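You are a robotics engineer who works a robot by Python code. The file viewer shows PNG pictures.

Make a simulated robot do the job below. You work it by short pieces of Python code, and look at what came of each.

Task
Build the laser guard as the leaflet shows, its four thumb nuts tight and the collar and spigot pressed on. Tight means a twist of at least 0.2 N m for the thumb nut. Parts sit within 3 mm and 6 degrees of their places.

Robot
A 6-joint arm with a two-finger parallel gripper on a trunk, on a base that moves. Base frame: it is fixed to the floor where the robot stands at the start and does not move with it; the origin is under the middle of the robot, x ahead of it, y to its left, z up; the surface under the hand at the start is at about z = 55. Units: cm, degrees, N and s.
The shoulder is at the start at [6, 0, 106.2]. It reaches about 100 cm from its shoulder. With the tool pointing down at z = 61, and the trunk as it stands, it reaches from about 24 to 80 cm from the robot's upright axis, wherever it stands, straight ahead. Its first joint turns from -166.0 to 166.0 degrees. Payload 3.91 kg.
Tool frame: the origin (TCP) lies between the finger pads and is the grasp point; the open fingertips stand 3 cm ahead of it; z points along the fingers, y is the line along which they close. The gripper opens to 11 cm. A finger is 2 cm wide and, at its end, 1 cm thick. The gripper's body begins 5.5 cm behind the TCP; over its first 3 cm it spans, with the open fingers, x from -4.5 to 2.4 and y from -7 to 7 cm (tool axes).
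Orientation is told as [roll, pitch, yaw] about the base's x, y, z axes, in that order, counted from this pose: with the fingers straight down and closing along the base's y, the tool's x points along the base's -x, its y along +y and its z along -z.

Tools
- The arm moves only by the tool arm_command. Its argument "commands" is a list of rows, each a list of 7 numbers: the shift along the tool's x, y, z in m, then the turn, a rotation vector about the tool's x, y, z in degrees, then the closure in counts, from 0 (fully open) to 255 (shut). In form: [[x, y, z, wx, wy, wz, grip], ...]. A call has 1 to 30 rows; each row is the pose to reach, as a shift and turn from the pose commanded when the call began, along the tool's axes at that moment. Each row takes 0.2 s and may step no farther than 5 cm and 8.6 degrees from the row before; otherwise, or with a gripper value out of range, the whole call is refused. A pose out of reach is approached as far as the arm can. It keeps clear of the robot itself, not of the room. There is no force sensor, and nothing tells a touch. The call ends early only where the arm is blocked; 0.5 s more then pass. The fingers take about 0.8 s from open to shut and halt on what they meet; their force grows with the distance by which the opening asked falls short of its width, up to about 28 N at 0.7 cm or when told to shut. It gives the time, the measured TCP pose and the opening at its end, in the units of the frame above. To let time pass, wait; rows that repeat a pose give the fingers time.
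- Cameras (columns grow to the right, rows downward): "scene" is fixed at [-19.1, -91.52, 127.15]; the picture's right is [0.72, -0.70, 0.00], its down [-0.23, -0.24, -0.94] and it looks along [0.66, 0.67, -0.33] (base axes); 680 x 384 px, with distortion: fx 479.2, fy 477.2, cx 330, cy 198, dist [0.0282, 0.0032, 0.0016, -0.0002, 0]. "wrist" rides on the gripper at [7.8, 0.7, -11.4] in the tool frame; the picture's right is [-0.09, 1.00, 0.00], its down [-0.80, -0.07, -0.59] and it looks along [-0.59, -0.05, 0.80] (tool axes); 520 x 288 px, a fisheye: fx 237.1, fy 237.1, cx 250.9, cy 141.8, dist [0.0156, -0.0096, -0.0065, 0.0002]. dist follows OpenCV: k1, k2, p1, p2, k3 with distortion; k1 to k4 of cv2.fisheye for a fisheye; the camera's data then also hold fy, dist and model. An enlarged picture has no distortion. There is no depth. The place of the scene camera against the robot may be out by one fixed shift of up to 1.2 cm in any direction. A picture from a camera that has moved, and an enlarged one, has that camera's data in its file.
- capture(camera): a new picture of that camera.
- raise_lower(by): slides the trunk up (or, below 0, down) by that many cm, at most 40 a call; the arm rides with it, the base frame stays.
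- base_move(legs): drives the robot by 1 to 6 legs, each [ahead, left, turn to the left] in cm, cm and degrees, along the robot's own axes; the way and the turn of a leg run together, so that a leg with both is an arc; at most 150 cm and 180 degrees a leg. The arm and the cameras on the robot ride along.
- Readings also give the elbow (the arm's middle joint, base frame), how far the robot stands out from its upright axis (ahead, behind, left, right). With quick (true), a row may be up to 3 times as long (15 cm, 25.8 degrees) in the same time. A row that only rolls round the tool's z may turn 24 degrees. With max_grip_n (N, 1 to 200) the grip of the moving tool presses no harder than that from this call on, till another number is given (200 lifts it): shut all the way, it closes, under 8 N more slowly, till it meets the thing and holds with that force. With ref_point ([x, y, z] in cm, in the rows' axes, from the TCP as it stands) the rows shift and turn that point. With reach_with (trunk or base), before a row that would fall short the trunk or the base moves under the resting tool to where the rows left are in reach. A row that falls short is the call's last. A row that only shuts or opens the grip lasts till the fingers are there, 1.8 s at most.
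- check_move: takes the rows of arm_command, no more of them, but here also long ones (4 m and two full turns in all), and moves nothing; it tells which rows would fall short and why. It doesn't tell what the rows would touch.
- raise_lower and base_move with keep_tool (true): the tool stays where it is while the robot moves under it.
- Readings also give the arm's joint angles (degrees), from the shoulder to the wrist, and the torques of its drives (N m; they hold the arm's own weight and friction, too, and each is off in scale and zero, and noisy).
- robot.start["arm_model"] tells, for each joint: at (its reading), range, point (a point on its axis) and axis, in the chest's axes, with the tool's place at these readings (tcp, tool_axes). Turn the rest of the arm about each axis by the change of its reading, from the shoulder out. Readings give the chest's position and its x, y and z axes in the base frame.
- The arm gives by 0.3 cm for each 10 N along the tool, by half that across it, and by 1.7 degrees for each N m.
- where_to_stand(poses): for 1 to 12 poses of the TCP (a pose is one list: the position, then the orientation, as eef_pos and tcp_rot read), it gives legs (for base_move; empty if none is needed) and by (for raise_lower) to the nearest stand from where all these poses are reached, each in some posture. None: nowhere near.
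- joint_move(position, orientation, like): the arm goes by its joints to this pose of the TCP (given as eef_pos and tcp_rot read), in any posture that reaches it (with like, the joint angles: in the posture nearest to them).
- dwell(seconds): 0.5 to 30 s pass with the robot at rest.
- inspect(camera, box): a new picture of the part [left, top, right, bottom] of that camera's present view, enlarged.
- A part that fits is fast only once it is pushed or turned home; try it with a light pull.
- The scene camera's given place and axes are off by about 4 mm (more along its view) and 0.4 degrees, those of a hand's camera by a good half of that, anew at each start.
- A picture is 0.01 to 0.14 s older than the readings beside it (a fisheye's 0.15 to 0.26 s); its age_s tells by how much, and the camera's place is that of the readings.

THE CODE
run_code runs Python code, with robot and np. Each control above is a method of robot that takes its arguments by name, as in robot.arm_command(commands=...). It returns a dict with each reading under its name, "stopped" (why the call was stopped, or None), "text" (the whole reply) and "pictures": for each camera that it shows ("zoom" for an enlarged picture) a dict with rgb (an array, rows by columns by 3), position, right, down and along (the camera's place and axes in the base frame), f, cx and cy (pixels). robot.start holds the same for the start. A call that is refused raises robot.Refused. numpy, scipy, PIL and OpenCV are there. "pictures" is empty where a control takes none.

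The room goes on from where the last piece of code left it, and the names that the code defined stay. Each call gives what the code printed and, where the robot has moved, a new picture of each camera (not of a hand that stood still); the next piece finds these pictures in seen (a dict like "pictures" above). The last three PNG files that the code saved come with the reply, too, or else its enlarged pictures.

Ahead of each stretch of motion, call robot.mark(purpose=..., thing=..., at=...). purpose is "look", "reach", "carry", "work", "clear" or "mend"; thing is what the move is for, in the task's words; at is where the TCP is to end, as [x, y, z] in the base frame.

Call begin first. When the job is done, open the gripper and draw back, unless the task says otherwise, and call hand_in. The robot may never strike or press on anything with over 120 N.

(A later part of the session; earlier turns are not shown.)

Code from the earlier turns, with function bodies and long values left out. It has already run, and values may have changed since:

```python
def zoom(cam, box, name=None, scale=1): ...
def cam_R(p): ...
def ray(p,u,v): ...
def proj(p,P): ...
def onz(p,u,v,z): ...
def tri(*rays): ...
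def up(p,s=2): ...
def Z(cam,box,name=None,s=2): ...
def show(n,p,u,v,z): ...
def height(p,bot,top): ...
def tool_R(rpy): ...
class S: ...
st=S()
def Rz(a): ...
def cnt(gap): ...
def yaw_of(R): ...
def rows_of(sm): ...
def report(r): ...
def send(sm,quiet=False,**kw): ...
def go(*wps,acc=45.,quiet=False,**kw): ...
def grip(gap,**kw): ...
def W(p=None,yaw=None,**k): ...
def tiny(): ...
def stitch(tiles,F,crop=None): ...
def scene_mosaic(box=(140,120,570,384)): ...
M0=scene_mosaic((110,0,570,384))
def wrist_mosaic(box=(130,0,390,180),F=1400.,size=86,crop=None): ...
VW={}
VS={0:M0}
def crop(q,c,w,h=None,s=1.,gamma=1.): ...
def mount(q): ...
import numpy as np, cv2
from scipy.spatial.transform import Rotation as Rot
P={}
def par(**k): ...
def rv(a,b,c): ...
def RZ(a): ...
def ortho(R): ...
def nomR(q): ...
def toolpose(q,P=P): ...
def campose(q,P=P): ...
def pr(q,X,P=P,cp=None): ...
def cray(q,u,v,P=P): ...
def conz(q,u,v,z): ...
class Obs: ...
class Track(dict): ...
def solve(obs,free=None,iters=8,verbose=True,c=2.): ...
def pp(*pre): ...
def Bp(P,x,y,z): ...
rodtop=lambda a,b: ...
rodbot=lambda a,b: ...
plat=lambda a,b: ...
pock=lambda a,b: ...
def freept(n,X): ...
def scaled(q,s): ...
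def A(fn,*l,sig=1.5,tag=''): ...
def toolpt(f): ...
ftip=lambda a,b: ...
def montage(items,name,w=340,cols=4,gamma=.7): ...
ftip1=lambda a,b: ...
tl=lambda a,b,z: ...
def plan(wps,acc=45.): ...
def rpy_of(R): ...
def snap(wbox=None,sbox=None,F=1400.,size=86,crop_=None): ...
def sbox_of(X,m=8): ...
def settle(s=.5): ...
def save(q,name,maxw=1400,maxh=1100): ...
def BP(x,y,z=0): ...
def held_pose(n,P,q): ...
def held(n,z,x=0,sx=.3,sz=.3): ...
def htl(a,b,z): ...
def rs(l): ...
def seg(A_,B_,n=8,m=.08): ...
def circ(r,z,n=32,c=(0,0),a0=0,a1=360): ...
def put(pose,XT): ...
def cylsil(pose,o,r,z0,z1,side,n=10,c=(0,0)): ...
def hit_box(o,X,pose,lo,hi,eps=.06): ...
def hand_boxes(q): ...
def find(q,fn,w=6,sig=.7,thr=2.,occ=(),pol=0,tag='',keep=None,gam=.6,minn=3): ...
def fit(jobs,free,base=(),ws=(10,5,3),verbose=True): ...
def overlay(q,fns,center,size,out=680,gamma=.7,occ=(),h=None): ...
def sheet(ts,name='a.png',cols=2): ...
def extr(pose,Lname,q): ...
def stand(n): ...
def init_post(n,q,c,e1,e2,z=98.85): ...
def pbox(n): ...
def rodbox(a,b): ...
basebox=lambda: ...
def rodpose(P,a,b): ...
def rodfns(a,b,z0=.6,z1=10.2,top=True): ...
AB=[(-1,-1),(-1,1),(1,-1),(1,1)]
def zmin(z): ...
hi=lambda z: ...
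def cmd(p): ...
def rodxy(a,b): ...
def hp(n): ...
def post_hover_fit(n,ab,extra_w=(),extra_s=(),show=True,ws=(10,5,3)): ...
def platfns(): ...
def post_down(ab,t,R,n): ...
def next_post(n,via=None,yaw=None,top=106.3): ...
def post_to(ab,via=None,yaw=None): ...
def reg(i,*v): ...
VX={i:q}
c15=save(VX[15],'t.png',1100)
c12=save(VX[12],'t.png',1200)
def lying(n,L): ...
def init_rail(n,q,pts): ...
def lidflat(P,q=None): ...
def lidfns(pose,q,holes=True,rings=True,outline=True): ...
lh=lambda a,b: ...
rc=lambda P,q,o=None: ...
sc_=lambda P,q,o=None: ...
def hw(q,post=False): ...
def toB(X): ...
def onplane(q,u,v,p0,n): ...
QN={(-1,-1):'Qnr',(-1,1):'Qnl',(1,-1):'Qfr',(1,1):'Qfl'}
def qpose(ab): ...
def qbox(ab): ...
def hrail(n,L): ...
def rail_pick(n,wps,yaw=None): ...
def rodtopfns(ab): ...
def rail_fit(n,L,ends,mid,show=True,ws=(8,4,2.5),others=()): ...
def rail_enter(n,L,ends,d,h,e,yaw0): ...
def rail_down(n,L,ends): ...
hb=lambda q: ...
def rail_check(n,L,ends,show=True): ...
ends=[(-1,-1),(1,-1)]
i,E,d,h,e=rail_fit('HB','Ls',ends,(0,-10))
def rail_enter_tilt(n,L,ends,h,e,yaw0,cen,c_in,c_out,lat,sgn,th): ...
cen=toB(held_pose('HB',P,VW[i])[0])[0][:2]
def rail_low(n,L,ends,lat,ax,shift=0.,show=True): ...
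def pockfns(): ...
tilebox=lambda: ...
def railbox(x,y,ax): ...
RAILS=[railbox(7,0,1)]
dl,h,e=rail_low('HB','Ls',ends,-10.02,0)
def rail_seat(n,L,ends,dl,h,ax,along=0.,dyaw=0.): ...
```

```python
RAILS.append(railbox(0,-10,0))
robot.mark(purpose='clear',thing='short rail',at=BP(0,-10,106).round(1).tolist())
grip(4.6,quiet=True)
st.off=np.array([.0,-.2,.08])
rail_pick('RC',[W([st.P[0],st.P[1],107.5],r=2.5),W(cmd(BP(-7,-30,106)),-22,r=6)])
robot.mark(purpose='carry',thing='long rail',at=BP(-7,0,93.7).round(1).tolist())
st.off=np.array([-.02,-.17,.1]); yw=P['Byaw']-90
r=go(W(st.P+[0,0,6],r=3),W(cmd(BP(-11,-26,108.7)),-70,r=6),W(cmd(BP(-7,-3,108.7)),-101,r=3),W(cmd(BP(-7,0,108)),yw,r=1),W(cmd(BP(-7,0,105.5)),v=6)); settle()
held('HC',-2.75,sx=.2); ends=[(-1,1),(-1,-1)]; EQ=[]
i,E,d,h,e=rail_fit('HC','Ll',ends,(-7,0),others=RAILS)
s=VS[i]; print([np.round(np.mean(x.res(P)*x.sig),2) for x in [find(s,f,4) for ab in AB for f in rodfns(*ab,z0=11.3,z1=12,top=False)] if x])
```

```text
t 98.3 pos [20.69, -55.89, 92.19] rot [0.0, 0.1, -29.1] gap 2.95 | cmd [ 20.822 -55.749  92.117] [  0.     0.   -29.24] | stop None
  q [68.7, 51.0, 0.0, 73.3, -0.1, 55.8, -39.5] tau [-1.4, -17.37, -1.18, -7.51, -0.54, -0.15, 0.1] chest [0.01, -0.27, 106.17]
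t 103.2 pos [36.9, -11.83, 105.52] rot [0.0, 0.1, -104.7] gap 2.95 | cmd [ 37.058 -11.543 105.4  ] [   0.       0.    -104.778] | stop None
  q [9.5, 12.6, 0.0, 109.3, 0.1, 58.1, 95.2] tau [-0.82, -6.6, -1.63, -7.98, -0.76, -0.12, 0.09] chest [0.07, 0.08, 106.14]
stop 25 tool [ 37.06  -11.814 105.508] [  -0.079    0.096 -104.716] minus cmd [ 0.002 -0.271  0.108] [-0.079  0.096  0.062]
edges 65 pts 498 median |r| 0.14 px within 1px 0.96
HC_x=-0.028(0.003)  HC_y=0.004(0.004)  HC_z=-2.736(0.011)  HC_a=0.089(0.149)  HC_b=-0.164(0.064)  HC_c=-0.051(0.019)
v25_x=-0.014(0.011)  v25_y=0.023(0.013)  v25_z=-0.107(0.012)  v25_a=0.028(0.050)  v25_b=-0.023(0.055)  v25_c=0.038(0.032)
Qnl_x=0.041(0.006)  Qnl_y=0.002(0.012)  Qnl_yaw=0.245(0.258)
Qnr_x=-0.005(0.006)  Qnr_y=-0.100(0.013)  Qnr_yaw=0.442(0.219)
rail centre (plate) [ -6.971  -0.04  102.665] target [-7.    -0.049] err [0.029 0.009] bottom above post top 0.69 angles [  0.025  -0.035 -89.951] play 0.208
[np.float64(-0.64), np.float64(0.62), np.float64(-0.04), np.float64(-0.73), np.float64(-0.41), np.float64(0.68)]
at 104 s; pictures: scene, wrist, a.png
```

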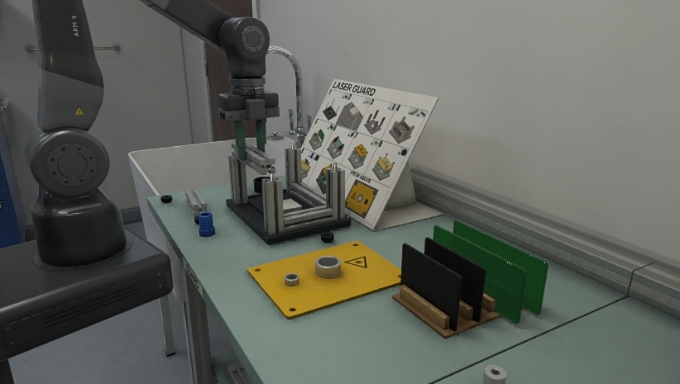

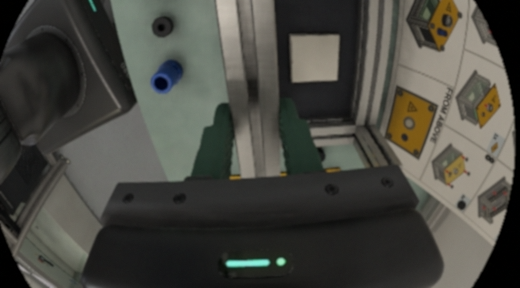

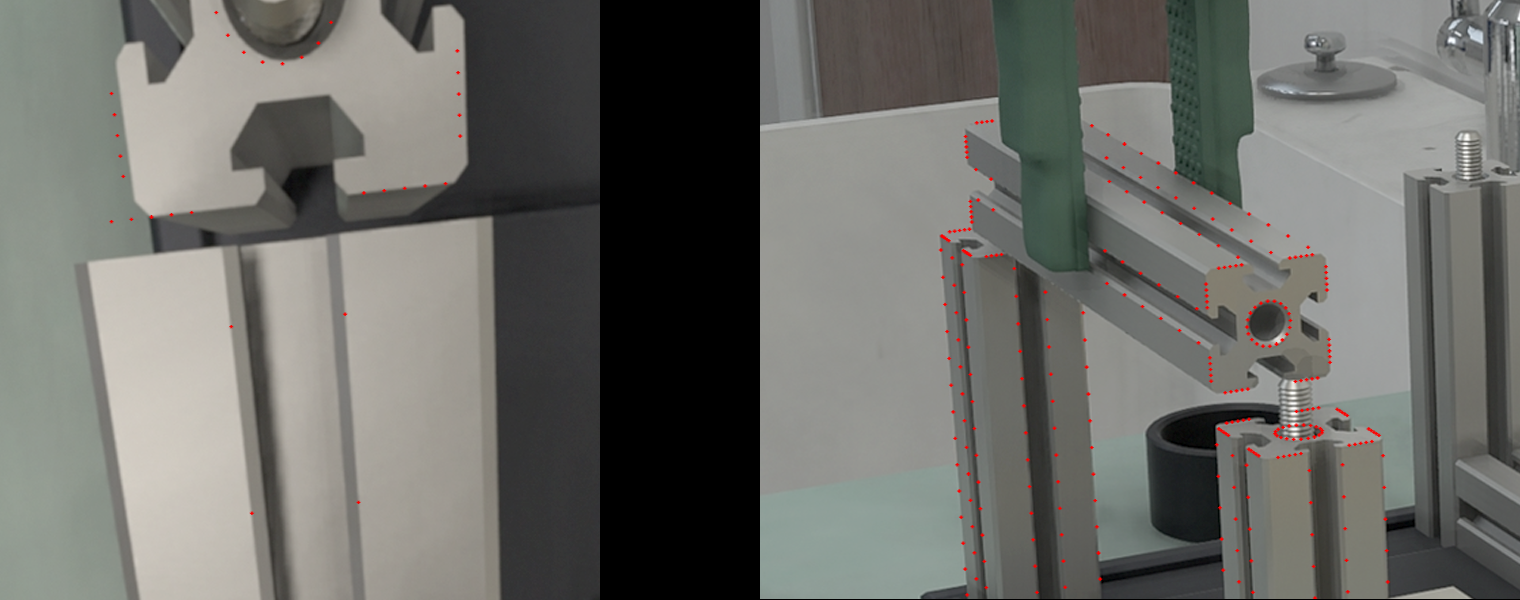

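```python
n='HC';L='Ll'; w=VW[i]; w2=VX[i]; s=VS[i]
t,R=held_pose(n,P,w); e0=qpose(ends[0])(P)[0]+[0,0,11]
cq=overlay(w2,[],e0+(t-e0)*.22,w2['f']*.42,out=600)
def hpt(n,f):
    def g(P,q,o=None):
        t,R=held_pose(n,P,q); return t+R@np.array(f(P))
    return g
def qpt(ab,f):
    def g(P,q,o=None):
        t,R=qpose(ab)(P); return t+R@np.array(f(P))
    return g
man=[Obs(cq,hpt(n,lambda P:(-P[L]/2,-1.38,1.5)),(88,262),sig=1),Obs(cq,hpt(n,lambda P:(-P[L]/2,1.38,1.5)),(476,219),sig=1),
     Obs(cq,qpt((-1,1),lambda P:(-1.5,-1.38,11)),(135,204),sig=1),Obs(cq,qpt((-1,1),lambda P:(1.5,-1.38,11)),(468,166),sig=1)]
rs(man)
def rail_refit(n,L,ends,mid,i,man=(),others=(),ws=(8,4,2.5)):
    w=VW[i]; w2=VX[i]; s=VS[i]
    hb=lambda q:(hrail(n,L)(P,q),(-1.5,-1.5,0),(1.5,1.5,P[L])); J=[]
    for q in (w,w2,s):
        J.append((q,(lambda q=q:extr(hrail(n,L),L,q)),(lambda q=q:hand_boxes(q)+[qbox(e) for e in AB]+[rodbox(*e) for e in AB])))
        for e in (AB if q is s else ends):
            J.append((q,(lambda q=q,e=e:extr(qpose(e),'Lp',q)),(lambda q=q,e=e:hand_boxes(q)+[hb(q),basebox(),rodbox(*e)]+[qbox(k) for k in AB if k!=e]+list(others))))
        if q is not s: J.append((q,sum([rodtopfns(e) for e in ends],[])+pockfns(),(lambda q=q:hand_boxes(q)+[hb(q),tilebox()]+[qbox(k) for k in AB]+list(others))))
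    fr=lambda k:k.startswith(n+'_') or k.startswith('v%d_'%i) or k[0]=='Q'
    if man: fit([j for j in J if j[0] is s],fr,base=man,ws=(5,))
    E=fit(J,fr,ws=ws)
    pp(n+'_','v%d_'%i); pp(*[QN[e] for e in ends])
    t,R=held_pose(n,P,w); tb=toB(t)[0]; e=Rot.from_matrix(RZ(-P['Byaw'])@R).as_euler('xyz',degrees=True)
    pc=[toB(qpose(k)(P)[0])[0] for k in ends]; ax=int(abs(pc[0][1]-pc[1][1])>abs(pc[0][0]-pc[1][0]))
    tg=np.array(mid,float); tg[ax]=(pc[0][ax]+pc[1][ax])/2
    print('rail centre (plate)',tb,'target',tg,'err',tb[:2]-tg,'bottom above post top %.2f'%(t[2]-1.5-(P['T']+P['Bf']+11)),'angles',e,'play %.3f'%(abs(pc[0][ax]-pc[1][ax])-3-P[L]))
    e0=qpose(ends[0])(P)[0]+[0,0,11]
    fs=lambda q:extr(hrail(n,L),L,q)+sum([extr(qpose(k),'Lp',q) for k in ends],[])
    sheet([overlay(w2,fs(w2),e0+(t-e0)*.15,w2['f']*.42,out=600),overlay(s,fs(s),t-[0,0,1.5],560,out=760,h=442,occ=hand_boxes(s)+[hb(s)])])
    return i,E,RZ(P['Byaw'])@np.r_[tg-tb[:2],0],t[2]-1.5-(P['T']+P['Bf']),e
i,E,d,h,e=rail_refit(n,L,ends,(-7,0),i,man,RAILS); rs(man)
```

```text
[ -6.4 -37.5] [ -0.6 -39.3] [-7.7  1.5] [-7.6 -0. ]
edges 52 pts 445 median |r| 0.14 px within 1px 0.84
edges 75 pts 602 median |r| 0.16 px within 1px 0.95
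HC_x=0.179(0.002)  HC_y=-0.002(0.004)  HC_z=-2.741(0.011)  HC_a=-0.096(0.135)  HC_b=-0.168(0.049)  HC_c=-0.071(0.018)
v25_x=-0.087(0.006)  v25_y=0.043(0.007)  v25_z=-0.045(0.012)  v25_a=-0.035(0.026)  v25_b=-0.145(0.025)  v25_c=0.028(0.022)
Qnl_x=0.052(0.004)  Qnl_y=0.023(0.006)  Qnl_yaw=-0.070(0.097)
Qnr_x=-0.005(0.006)  Qnr_y=-0.100(0.013)  Qnr_yaw=0.442(0.219)
rail centre (plate) [ -7.047  -0.247 102.722] target [-7.    -0.039] err [-0.047 -0.208] bottom above post top 0.75 angles [ -0.027  -0.069 -89.98 ] play 0.229
[-0.6 -1.3] [ 0.4 -1.7] [-0.4 -3.5] [-0.8 -2.7]
at 104 s; pictures: a.png
```

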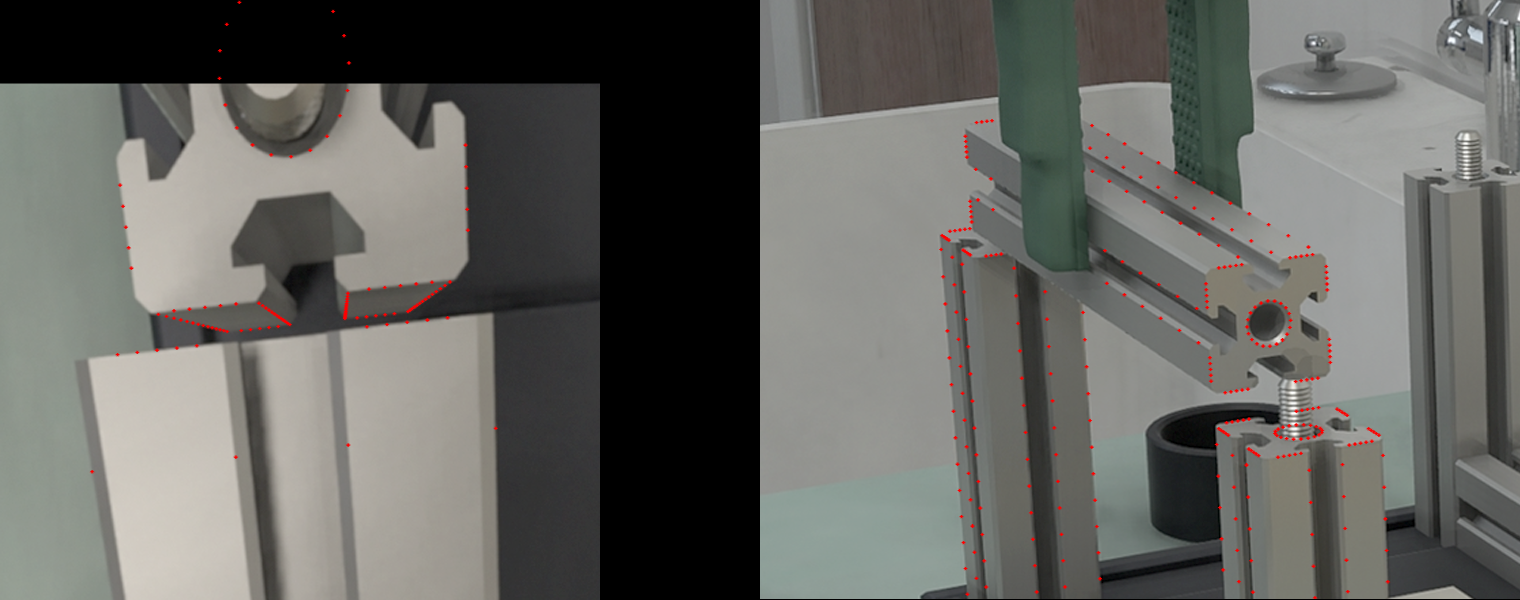

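```python
P['Qnr_x']=.017;P['Qnr_y']=-.051;P['Qnr_yaw']=-.07
d=RZ(P['Byaw'])@np.array([.045,.235,0])
rail_enter('HC','Ll',ends,d,h,e,90)
```

```text
t 104.8 pos [37.2, -11.55, 104.04] rot [0.0, 0.1, -104.7] gap 2.95 | cmd [ 37.162 -11.327 103.949] [   0.       0.    -104.798] | stop None
  q [9.0, 14.2, 0.0, 110.4, 0.1, 55.5, 95.7] tau [-0.59, -7.73, -1.45, -7.55, -0.73, -0.09, 0.13] chest [0.09, 0.08, 106.14]
stop 26 tool [ 37.172 -11.499 103.958] [  -0.154    0.03  -104.79 ] minus cmd [ 0.011 -0.172  0.008] [-0.154  0.03   0.008]
at 105 s; pictures: scene, wrist, a.png
```

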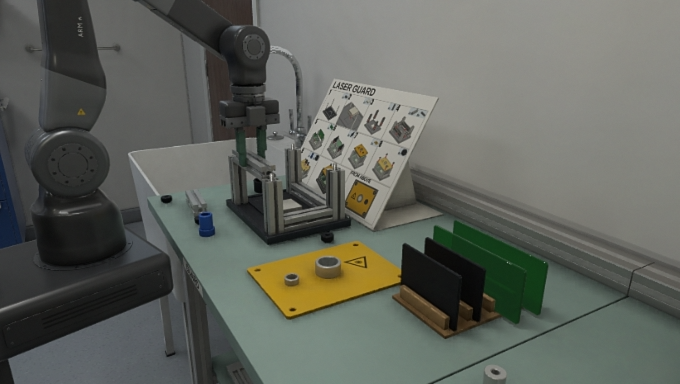

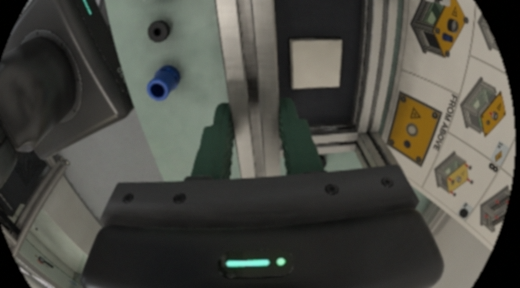

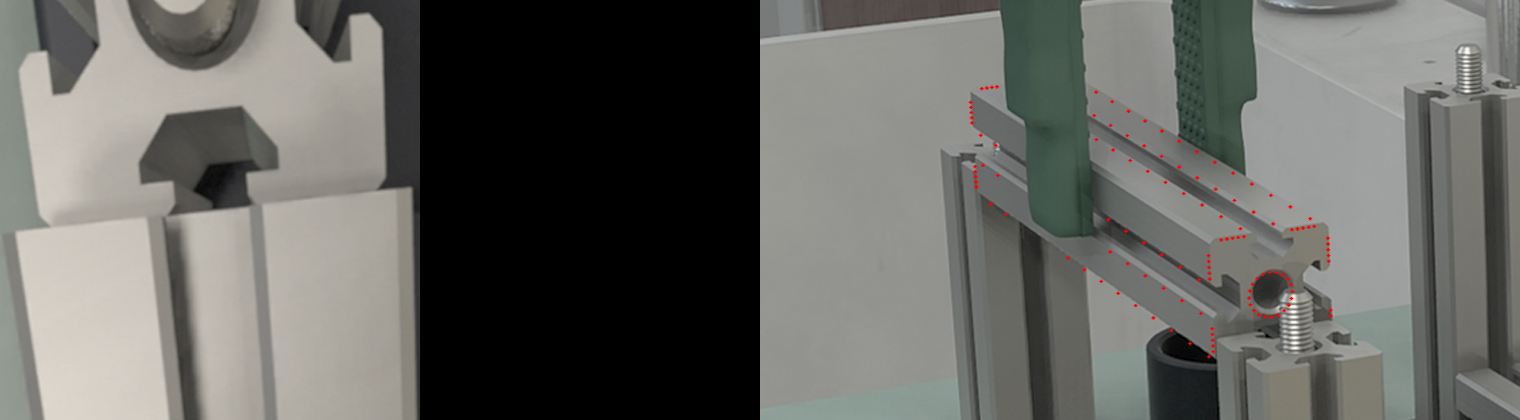

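```python
dl,h,e=rail_low('HC','Ll',ends,-7.02,1,shift=-.03)
```

```text
t 106.7 pos [37.07, -11.45, 94.64] rot [0.0, 0.1, -104.7] gap 2.95 | cmd [ 37.154 -11.356  94.499] [   0.       0.    -104.798] | stop None
  q [9.0, 26.6, 0.0, 116.4, 0.1, 37.0, 95.6] tau [-0.73, -9.54, -0.97, -5.17, -0.61, -0.13, 0.17] chest [0.1, 0.08, 106.14]
stop 27 tool [ 37.115 -11.572  94.562] [  -0.143    0.148 -104.68 ] minus cmd [-0.039 -0.216  0.062] [-0.143  0.148  0.119]
edges 27 pts 176 median |r| 0.40 px within 1px 0.86
v27_x=0.030(0.003)  v27_y=0.054(0.003)  v27_z=-0.000(0.006)  v27_a=0.051(0.035)  v27_b=0.122(0.030)  v27_c=0.049(0.017)
rail at [-6.962  0.044 91.82 ] above floor 0.85 [ -0.37   -0.002 -89.923]
at 107 s; pictures: scene, wrist, a.png
```

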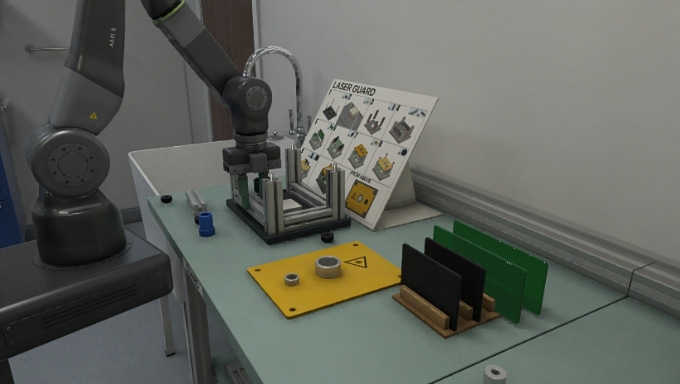

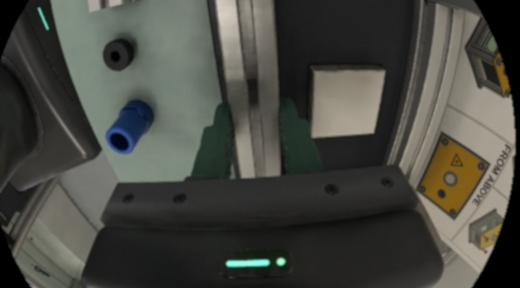

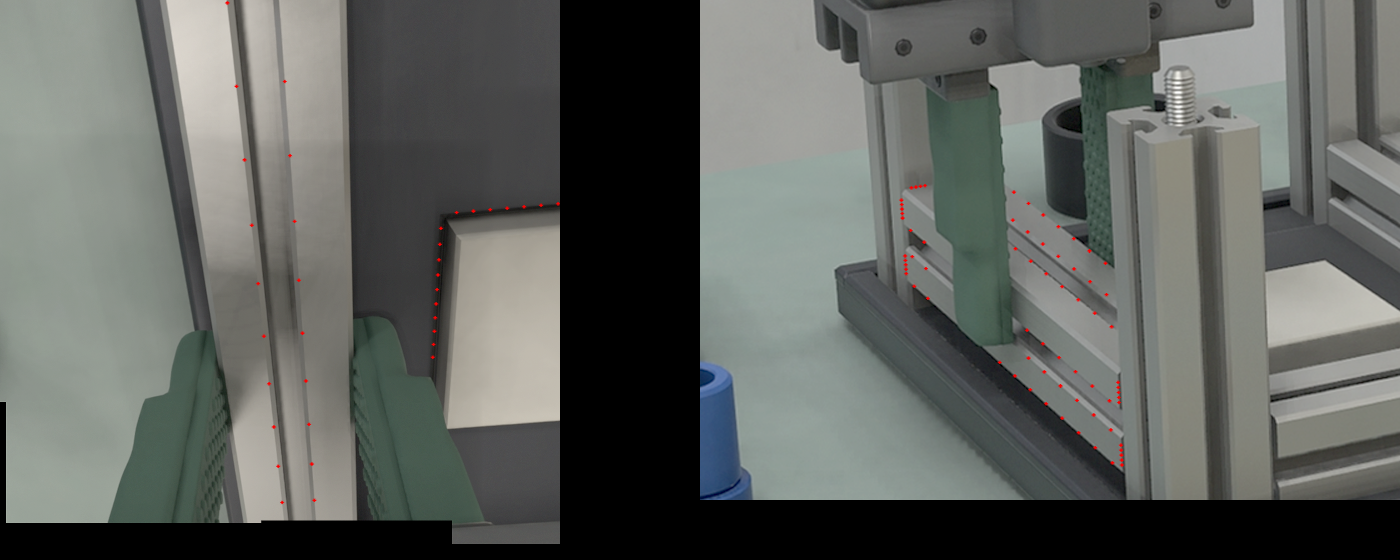

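```python
rail_seat('HC','Ll',ends,-.07,h,1,-.02,-.05)
```

```text
t 108.0 pos [37.1, -11.56, 93.71] rot [0.0, 0.1, -104.7] gap 2.95 | cmd [ 37.081 -11.358  93.6  ] [   0.       0.    -104.848] | stop None
  q [9.0, 27.9, 0.0, 116.9, 0.1, 35.3, 95.7] tau [-0.11, -9.88, -1.44, -4.85, -0.56, -0.09, 0.07] chest [0.12, 0.08, 106.14]
stop 28 tool [ 37.131 -11.411  93.774] [  -0.065    0.046 -104.787] minus cmd [ 0.05  -0.053  0.175] [-0.065  0.046  0.062]
edges 7 pts 40 median |r| 0.23 px within 1px 1.00
rail at [[-6.994  0.064 90.952]] above floor -0.02
at 108 s; pictures: scene, wrist, a.png
```

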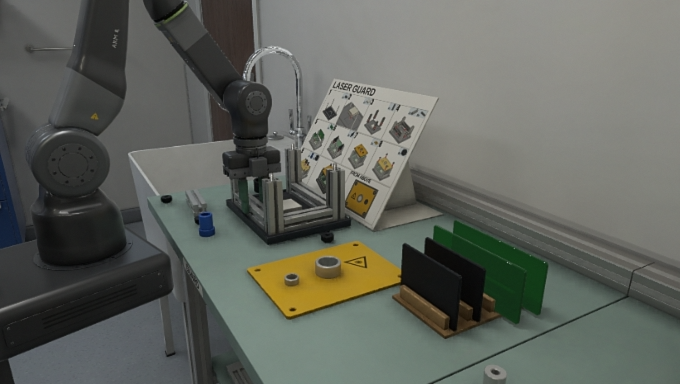

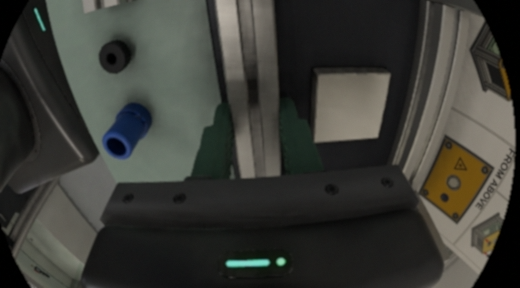

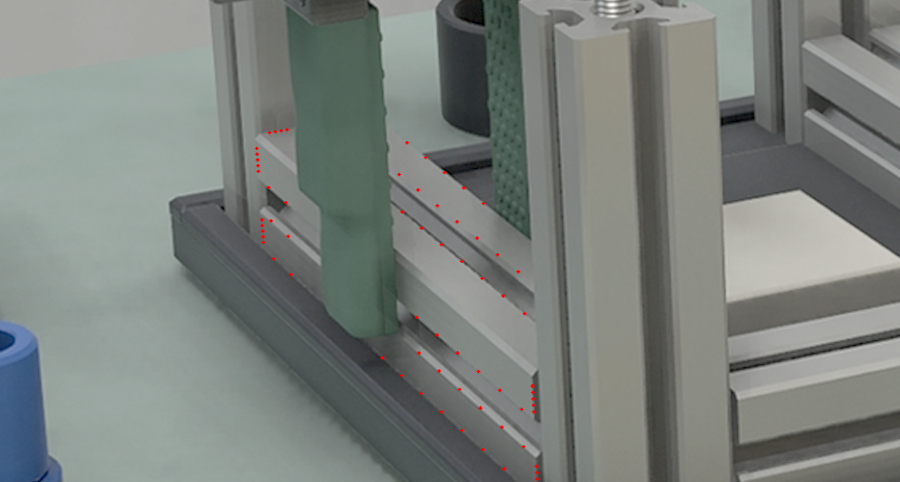

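```python
RAILS.append(railbox(-7,0,1))
robot.mark(purpose='clear',thing='long rail',at=BP(-7,0,106).round(1).tolist())
grip(4.6,quiet=True)
st.off=np.array([.0,-.12,.08])
rail_pick('RD',[W([st.P[0],st.P[1],107.3],r=2.5),W(cmd(BP(-15.8,13.5,106)),-109,r=4)],yaw=P['RD_yaw']-180)
robot.mark(purpose='carry',thing='short rail',at=BP(0,10,93.7).round(1).tolist())
st.off=np.array([-.02,-.12,.08]); yw=P['Byaw']
r=go(W(st.P+[0,0,9],r=3),W(cmd(BP(-14,14.5,109)),-85,r=4),W(cmd(BP(0,10,108.6)),yw,r=1),W(cmd(BP(0,10,105.5)),v=6)); settle()
held('HD',-2.75,sx=.2); ends=[(-1,1),(1,1)]
i,E,d,h,e=rail_fit('HD','Ls',ends,(0,10),others=RAILS,ws=(16,8,4,2.5))
i,E,d,h,e=rail_refit('HD','Ls',ends,(0,10),i,others=RAILS,ws=(4,2.5))
```

```text
t 113.9 pos [32.14, 4.89, 92.17] rot [0.3, 0.0, -109.6] gap 2.93 | cmd [32.245  4.864 92.117] [   0.       0.    -109.568] | stop None
  q [-24.5, 25.5, 0.0, 127.9, 0.0, 26.3, 134.1] tau [-0.33, -7.12, -1.18, -1.86, -0.43, 0.32, 0.11] chest [0.12, 0.11, 106.23]
t 119.2 pos [46.32, -3.68, 105.59] rot [0.2, -0.1, -14.8] gap 2.93 | cmd [ 46.377  -3.709 105.42 ] [  0.      0.    -14.778] | stop None
  q [-3.8, 21.2, 0.0, 98.1, 0.1, 60.6, 18.6] tau [-1.49, -9.49, -1.27, -7.8, -0.72, -0.09, 0.14] chest [0.15, 0.07, 106.23]
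stop 29 tool [ 46.323  -3.878 105.438] [  0.067   0.013 -14.804] minus cmd [-0.054 -0.168  0.018] [ 0.067  0.013 -0.026]
edges 94 pts 662 median |r| 0.19 px within 1px 0.96
HD_x=-0.021(0.002)  HD_y=0.002(0.002)  HD_z=-2.785(0.009)  HD_a=0.158(0.063)  HD_b=-0.162(0.035)  HD_c=-0.201(0.023)
v29_x=0.059(0.004)  v29_y=0.096(0.007)  v29_z=0.106(0.009)  v29_a=-0.014(0.056)  v29_b=-0.052(0.045)  v29_c=0.034(0.052)
Qnl_x=0.051(0.002)  Qnl_y=0.047(0.003)  Qnl_yaw=0.047(0.082)
Qfl_x=0.029(0.008)  Qfl_y=0.022(0.018)  Qfl_yaw=0.361(0.286)
rail centre (plate) [ -0.006  10.057 102.759] target [ 0.04 10.  ] err [-0.046  0.057] bottom above post top 0.79 angles [ 0.225 -0.203 -0.193] play 0.074
edges 96 pts 690 median |r| 0.18 px within 1px 0.97
HD_x=-0.020(0.002)  HD_y=0.001(0.002)  HD_z=-2.791(0.008)  HD_a=0.160(0.063)  HD_b=-0.137(0.033)  HD_c=-0.204(0.023)
v29_x=0.058(0.004)  v29_y=0.103(0.006)  v29_z=0.112(0.008)  v29_a=-0.050(0.023)  v29_b=-0.101(0.036)  v29_c=0.079(0.035)
Qnl_x=0.053(0.002)  Qnl_y=0.046(0.003)  Qnl_yaw=0.083(0.074)
Qfl_x=0.028(0.008)  Qfl_y=0.019(0.018)  Qfl_yaw=0.349(0.286)
rail centre (plate) [ -0.006  10.062 102.759] target [ 0.04 10.  ] err [-0.046  0.062] bottom above post top 0.79 angles [ 0.205 -0.234 -0.152] play 0.071
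at 120 s; pictures: scene, wrist, a.png
```

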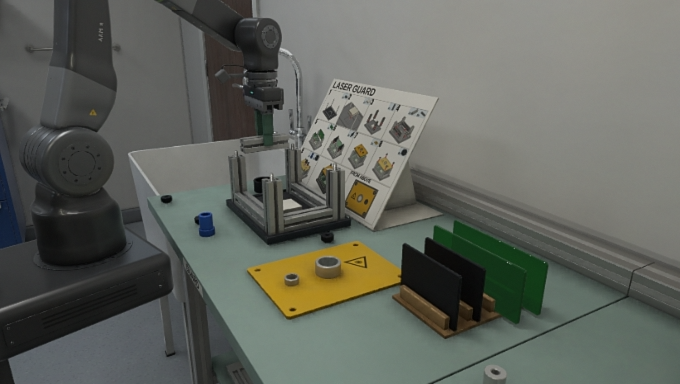

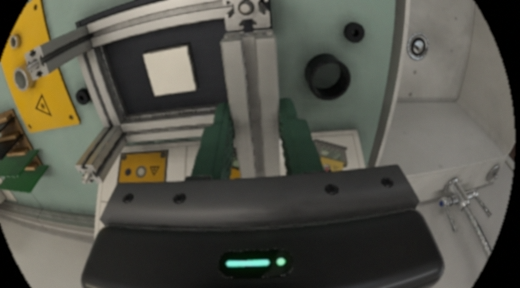

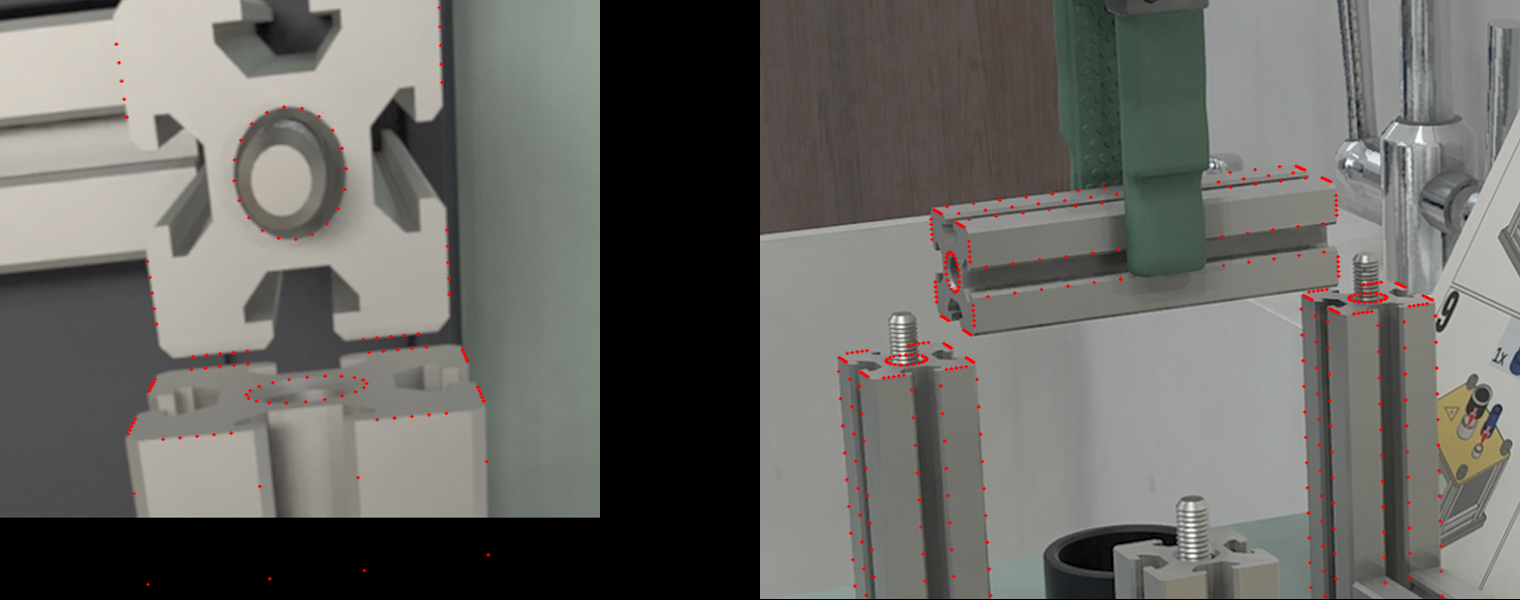

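```python
cen=toB(held_pose('HD',P,VW[i])[0])[0][:2]
q=wrist_mosaic((285,0,400,130)); q['id']=i; VX['29c']=q
rail_enter_tilt('HD','Ls',ends,h,e,0,cen,-.1,.08,10.03,+1,2.5)
```

```text
t 122.2 pos [46.46, -3.95, 104.15] rot [-0.1, 0.2, -14.9] gap 2.93 | cmd [ 46.452  -3.762 103.932] [  0.      0.    -14.626] | stop None
  q [-3.6, 22.8, 0.0, 98.9, 0.0, 58.5, 18.5] tau [-0.1, -10.04, -1.32, -8.07, -0.73, -0.04, 0.08] chest [0.16, 0.06, 106.23]
stop 30 tool [ 46.3    -4.085 103.966] [ -0.122   0.264 -14.912] minus cmd [-0.152 -0.323  0.034] [-0.122  0.264 -0.285]
at 122 s; pictures: scene, wrist, a.png
```

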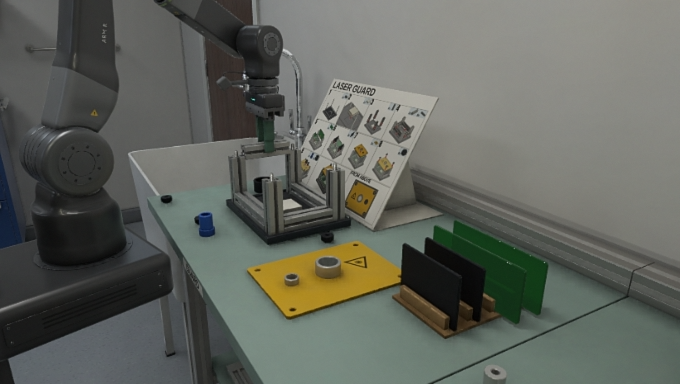

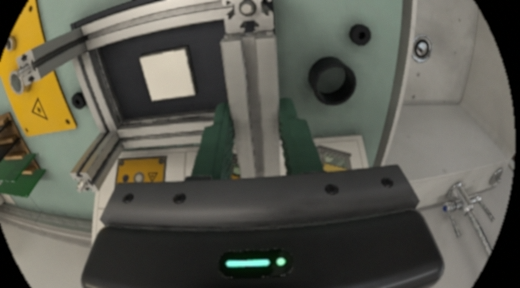

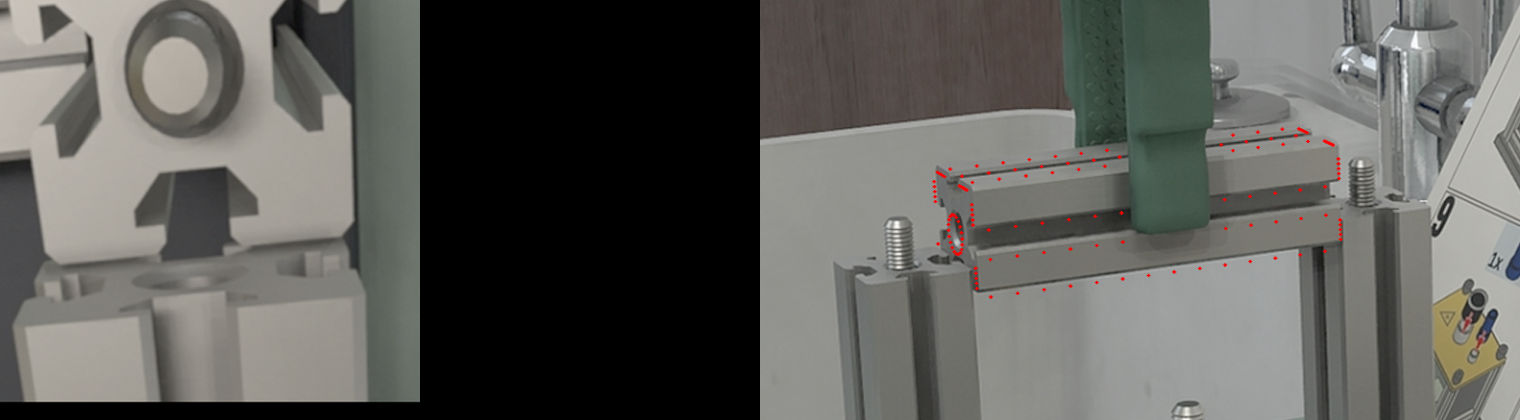

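```python
dl,h,e=rail_low('HD','Ls',ends,10.02,0,shift=-.04)
```

```text
t 124.0 pos [46.38, -3.89, 94.48] rot [-0.1, 0.2, -14.8] gap 2.93 | cmd [46.414 -3.752 94.482] [  0.      0.    -14.626] | stop None
  q [-3.8, 33.1, 0.0, 104.3, 0.0, 42.8, 18.6] tau [0.23, -12.05, -1.26, -4.89, -0.73, -0.03, 0.08] chest [0.2, -0.01, 106.17]
stop 31 tool [46.433 -3.893 94.585] [ -0.018   0.186 -14.868] minus cmd [ 0.019 -0.141  0.103] [-0.018  0.186 -0.242]
edges 25 pts 150 median |r| 0.32 px within 1px 0.85
v31_x=-0.001(0.003)  v31_y=0.018(0.003)  v31_z=-0.019(0.003)  v31_a=-0.057(0.019)  v31_b=0.034(0.023)  v31_c=0.102(0.033)
rail at [ 0.053  9.972 91.776] above floor 0.80 [ 0.078  0.067 -0.193]
at 125 s; pictures: scene, wrist, a.png
```

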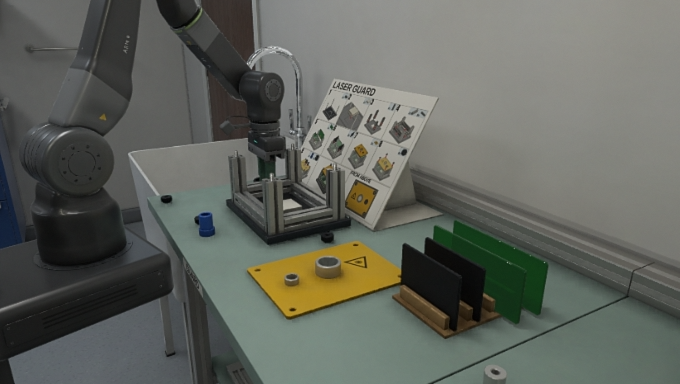

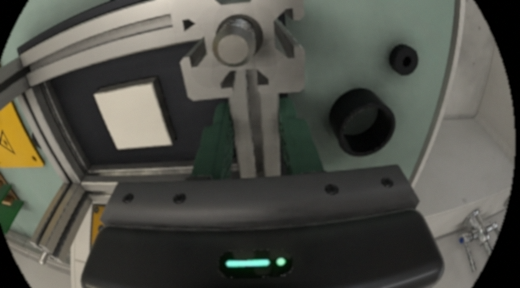

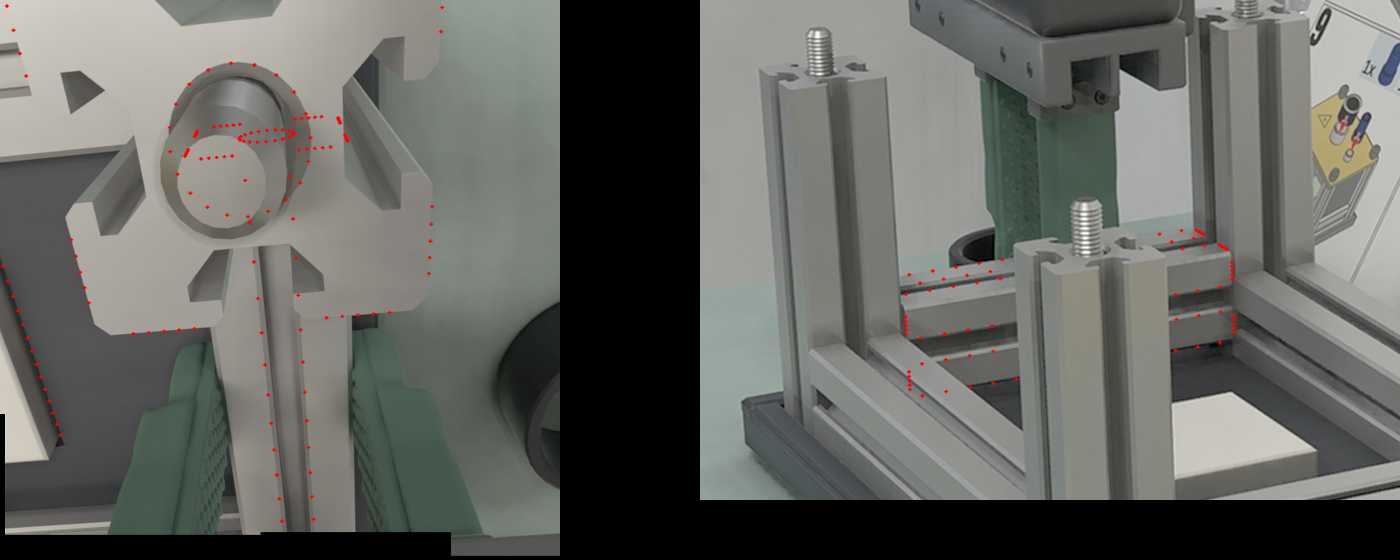

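```python
rail_seat('HD','Ls',ends,.07,h,0,0.,.15)
cp1=overlay(M0,[],BP(9,-45,92),1060,out=1300,h=720,gamma=.6); save(cp1,'b.png')
```

```text
t 125.4 pos [46.5, -3.88, 93.79] rot [-0.1, 0.3, -14.3] gap 2.93 | cmd [46.431 -3.684 93.627] [  0.      0.    -14.476] | stop None
  q [-3.8, 34.1, 0.0, 104.5, 0.0, 41.7, 18.2] tau [0.24, -11.51, -1.5, -5.9, -0.49, 0.09, 0.06] chest [0.21, -0.01, 106.17]
stop 32 tool [46.47  -3.761 93.734] [ -0.093   0.277 -14.461] minus cmd [ 0.038 -0.077  0.107] [-0.093  0.277  0.015]
edges 8 pts 44 median |r| 0.40 px within 1px 0.91
rail at [[ 0.12  10.05  90.954]] above floor -0.02
at 125 s; pictures: scene, wrist, a.png, b.png
```

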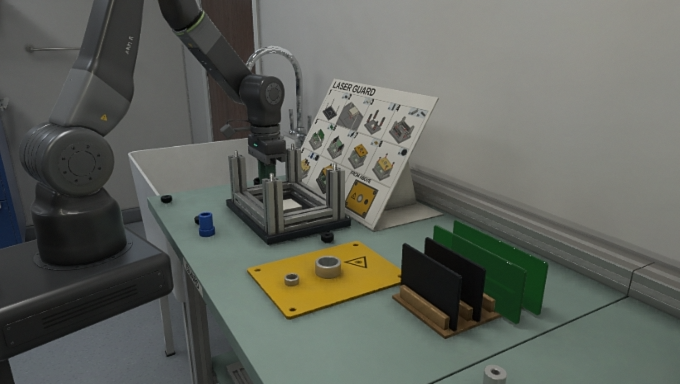

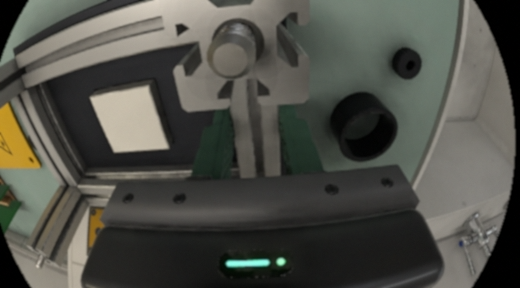

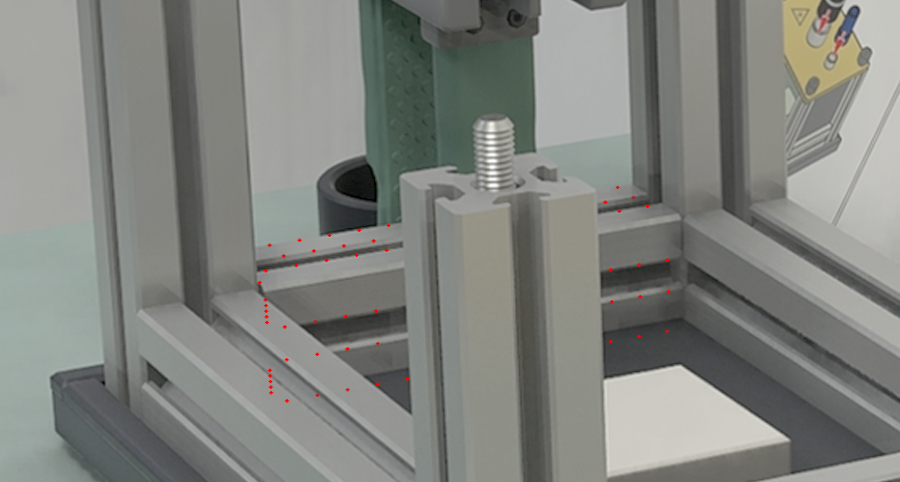

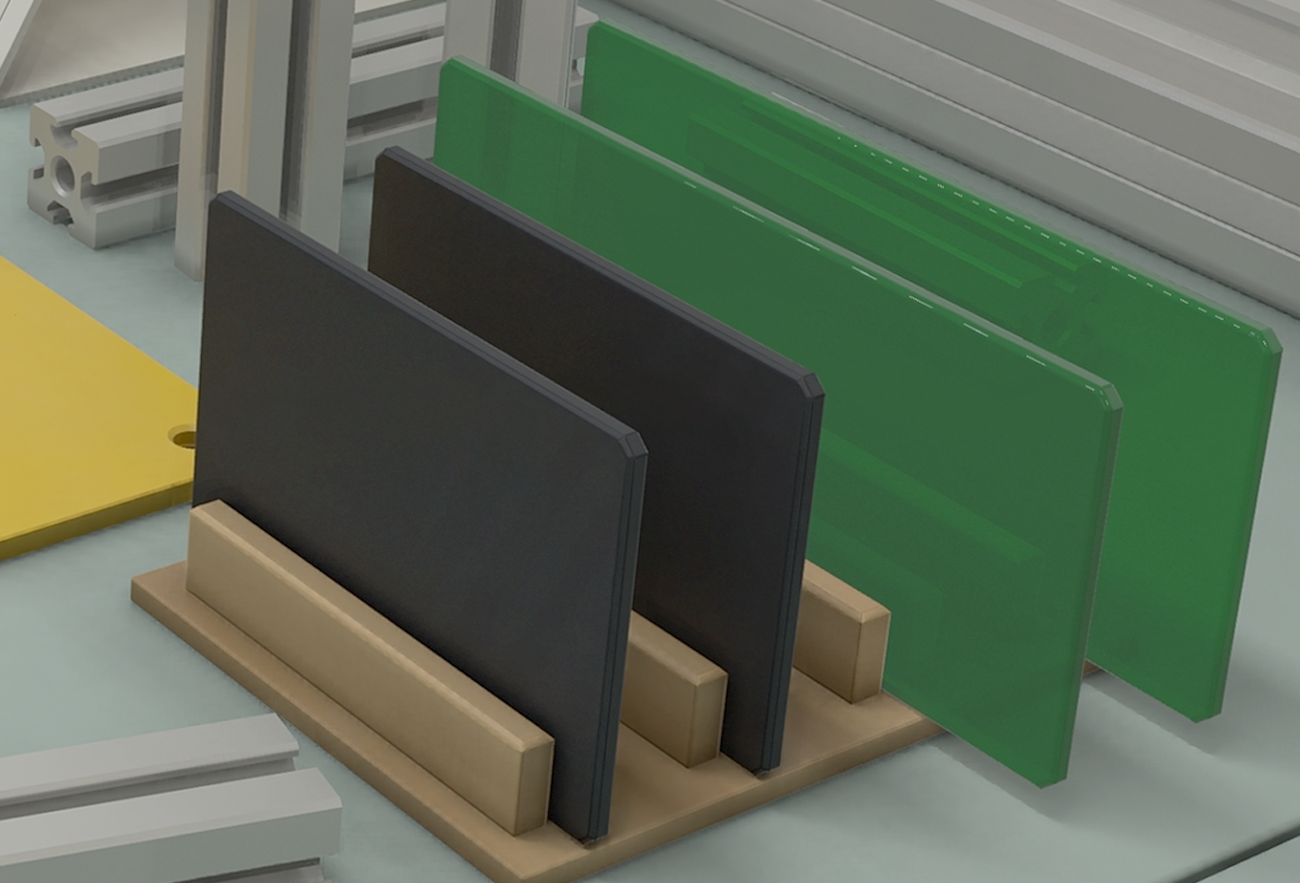

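```python
RAILS.append(railbox(0,10,0))
par(Gl=(18.1,.3),Gs=(12.1,.3),Gh=(8.5,.3),Gt=(.6,.05),Gb=(.15,.03),Gz=(.5,.1))
def rackpose(n): return lambda P,q=None:(np.array([P[n+'_x'],P[n+'_y'],P['Tb']+P['Gz']]),RZ(P[n+'_yaw'])@rv(P[n+'_a'],0,0))
def panelfns(pose,L,q,sides=('top','bot','-','+')):
    f=[]; t,R=pose(P,q); o=(campose(q)[0]-t)@R
    def verts(P): h=P['Gt']/2; b=P['Gb']; return [(h,b),(h-b,0),(b-h,0),(-h,b)]
    for sd in sides:
        if sd in('top','bot'):
            s=1 if sd=='top' else -1; ow=(o[2]-P['Gh']) if s>0 else -o[2]
        else:
            s=1 if sd=='+' else -1; ow=s*o[0]-P[L]/2
        # 2D: (y, outward); choose the silhouette vertices
        ang=[np.arctan2((y-o[1])*np.sign(o[1]+1e-9),(ow+ins)) for y,ins in verts(P)]
        if abs(o[1])>P['Gt']/2: ks=[int(np.argmax([(-ins-ow)/abs(y-o[1]) for y,ins in verts(P)]))]
        elif ow>0: ks=[0,3]
        else: ks=[]
        if abs(o[1])>P['Gt']/2 and ow>3*abs(o[1]): ks=[0,3]
        for k in ks:
            def g(P,q,o_,k=k,sd=sd,s=s):
                y,ins=verts(P)[k]; l=P[L]/2
                if sd in('top','bot'):
                    z=P['Gh']-ins if s>0 else ins; XT=seg((-l+.5,y,z),(l-.5,y,z),30,.01)
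                else: XT=seg((s*(l-ins),y,.5),(s*(l-ins),y,P['Gh']-.5),16,.01)
                return put(pose(P,q),XT)
            f.append(g)
    return f
PN={'K1':'Gs','K2':'Gs','G1':'Gl','G2':'Gl'}
def ptop(n,s): return lambda P,q,o=None:put(rackpose(n)(P),(np.array([[s*(P[PN[n]]/2-.15),0,P['Gh']-.15]]),np.zeros((1,3))))[0]
tmp=[]
for n,x in (('K1',2),('K2',6.5),('G1',11),('G2',15.5)):
    X=BP(x,-45); par(**{n+'_x':X[0],n+'_y':X[1],n+'_yaw':75.2,n+'_a':(0,1.)})
for n,s,l in (('K1',1,[(cp1,222,196),(c15,292,355),(c12,730,675)]),('K1',-1,[(cp1,634,440),(c12,506,688)]),('K2',1,[(cp1,388,152),(c15,385,492),(c12,780,739)]),('K2',-1,[(cp1,810,381),(c12,569,751)]),
  ('G1',1,[(cp1,452,60),(c15,537,598)]),('G1',-1,[(cp1,1113,392),(c12,576,812)]),('G2',1,[(cp1,597,25),(c15,600,696)]),('G2',-1,[(cp1,1271,335),(c15,194,724),(c12,626,860)])):
    for q,u,v in l: tmp.append(Obs(q,ptop(n,s),(u,v),sig=2))
frp=lambda k:k[0] in 'GK'
solve(tmp,frp)
def pnbox(n): return (rackpose(n)(P),(-P[PN[n]]/2,-.3,0),(P[PN[n]]/2,.3,P['Gh']))
def barbox(n): return (rackpose(n)(P),(-5,-1.2,0),(5,1.2,2.1))
J=[(q,(lambda q=q,n=n:panelfns(rackpose(n),PN[n],q)),(lambda q=q,n=n:[pnbox(k) for k in PN if k!=n]+[barbox(k) for k in PN]+(hw(q,True) if q['cam']=='wrist' else []))) for q in (M0,VX[15],VX[12]) for n in PN]
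EP=fit(J,frp,ws=(5,3,2)); pp('G','K')
for n in PN: print(n,toB([P[n+'_x'],P[n+'_y'],0]))
fs=lambda q:sum([panelfns(rackpose(n),PN[n],q) for n in PN],[])
sheet([overlay(M0,fs(M0),BP(9,-45,92),1000,out=700,h=750),overlay(VX[15],fs(VX[15]),BP(9,-43,93),760,out=700,h=570)]);
```

```text
rms 0.81
edges 46 pts 722 median |r| 0.30 px within 1px 0.97
Gl=18.183(0.031)  Gs=12.193(0.033)  Gh=8.589(0.025)  Gt=0.464(0.004)  Gb=0.105(0.017)  Gz=0.625(0.014)  G1_x=42.562(0.007)  G1_y=-60.090(0.007)  G1_yaw=75.135(0.024)  G1_a=0.032(0.073)  G2_x=46.812(0.008)  G2_y=-61.226(0.007)  G2_yaw=75.142(0.027)  G2_a=0.046(0.082)
Kx=0.000(0.000)  Ky=0.000(0.000)  K1_x=34.060(0.007)  K1_y=-57.845(0.006)  K1_yaw=75.126(0.028)  K1_a=0.055(0.055)  K2_x=38.313(0.007)  K2_y=-58.967(0.006)  K2_yaw=75.172(0.030)  K2_a=0.032(0.066)
K1 [[  1.888 -45.366   0.   ]]
K2 [[  6.286 -45.365   0.   ]]
G1 [[ 10.681 -45.367   0.   ]]
G2 [[ 15.08  -45.382   0.   ]]
at 125 s; pictures: a.png
```

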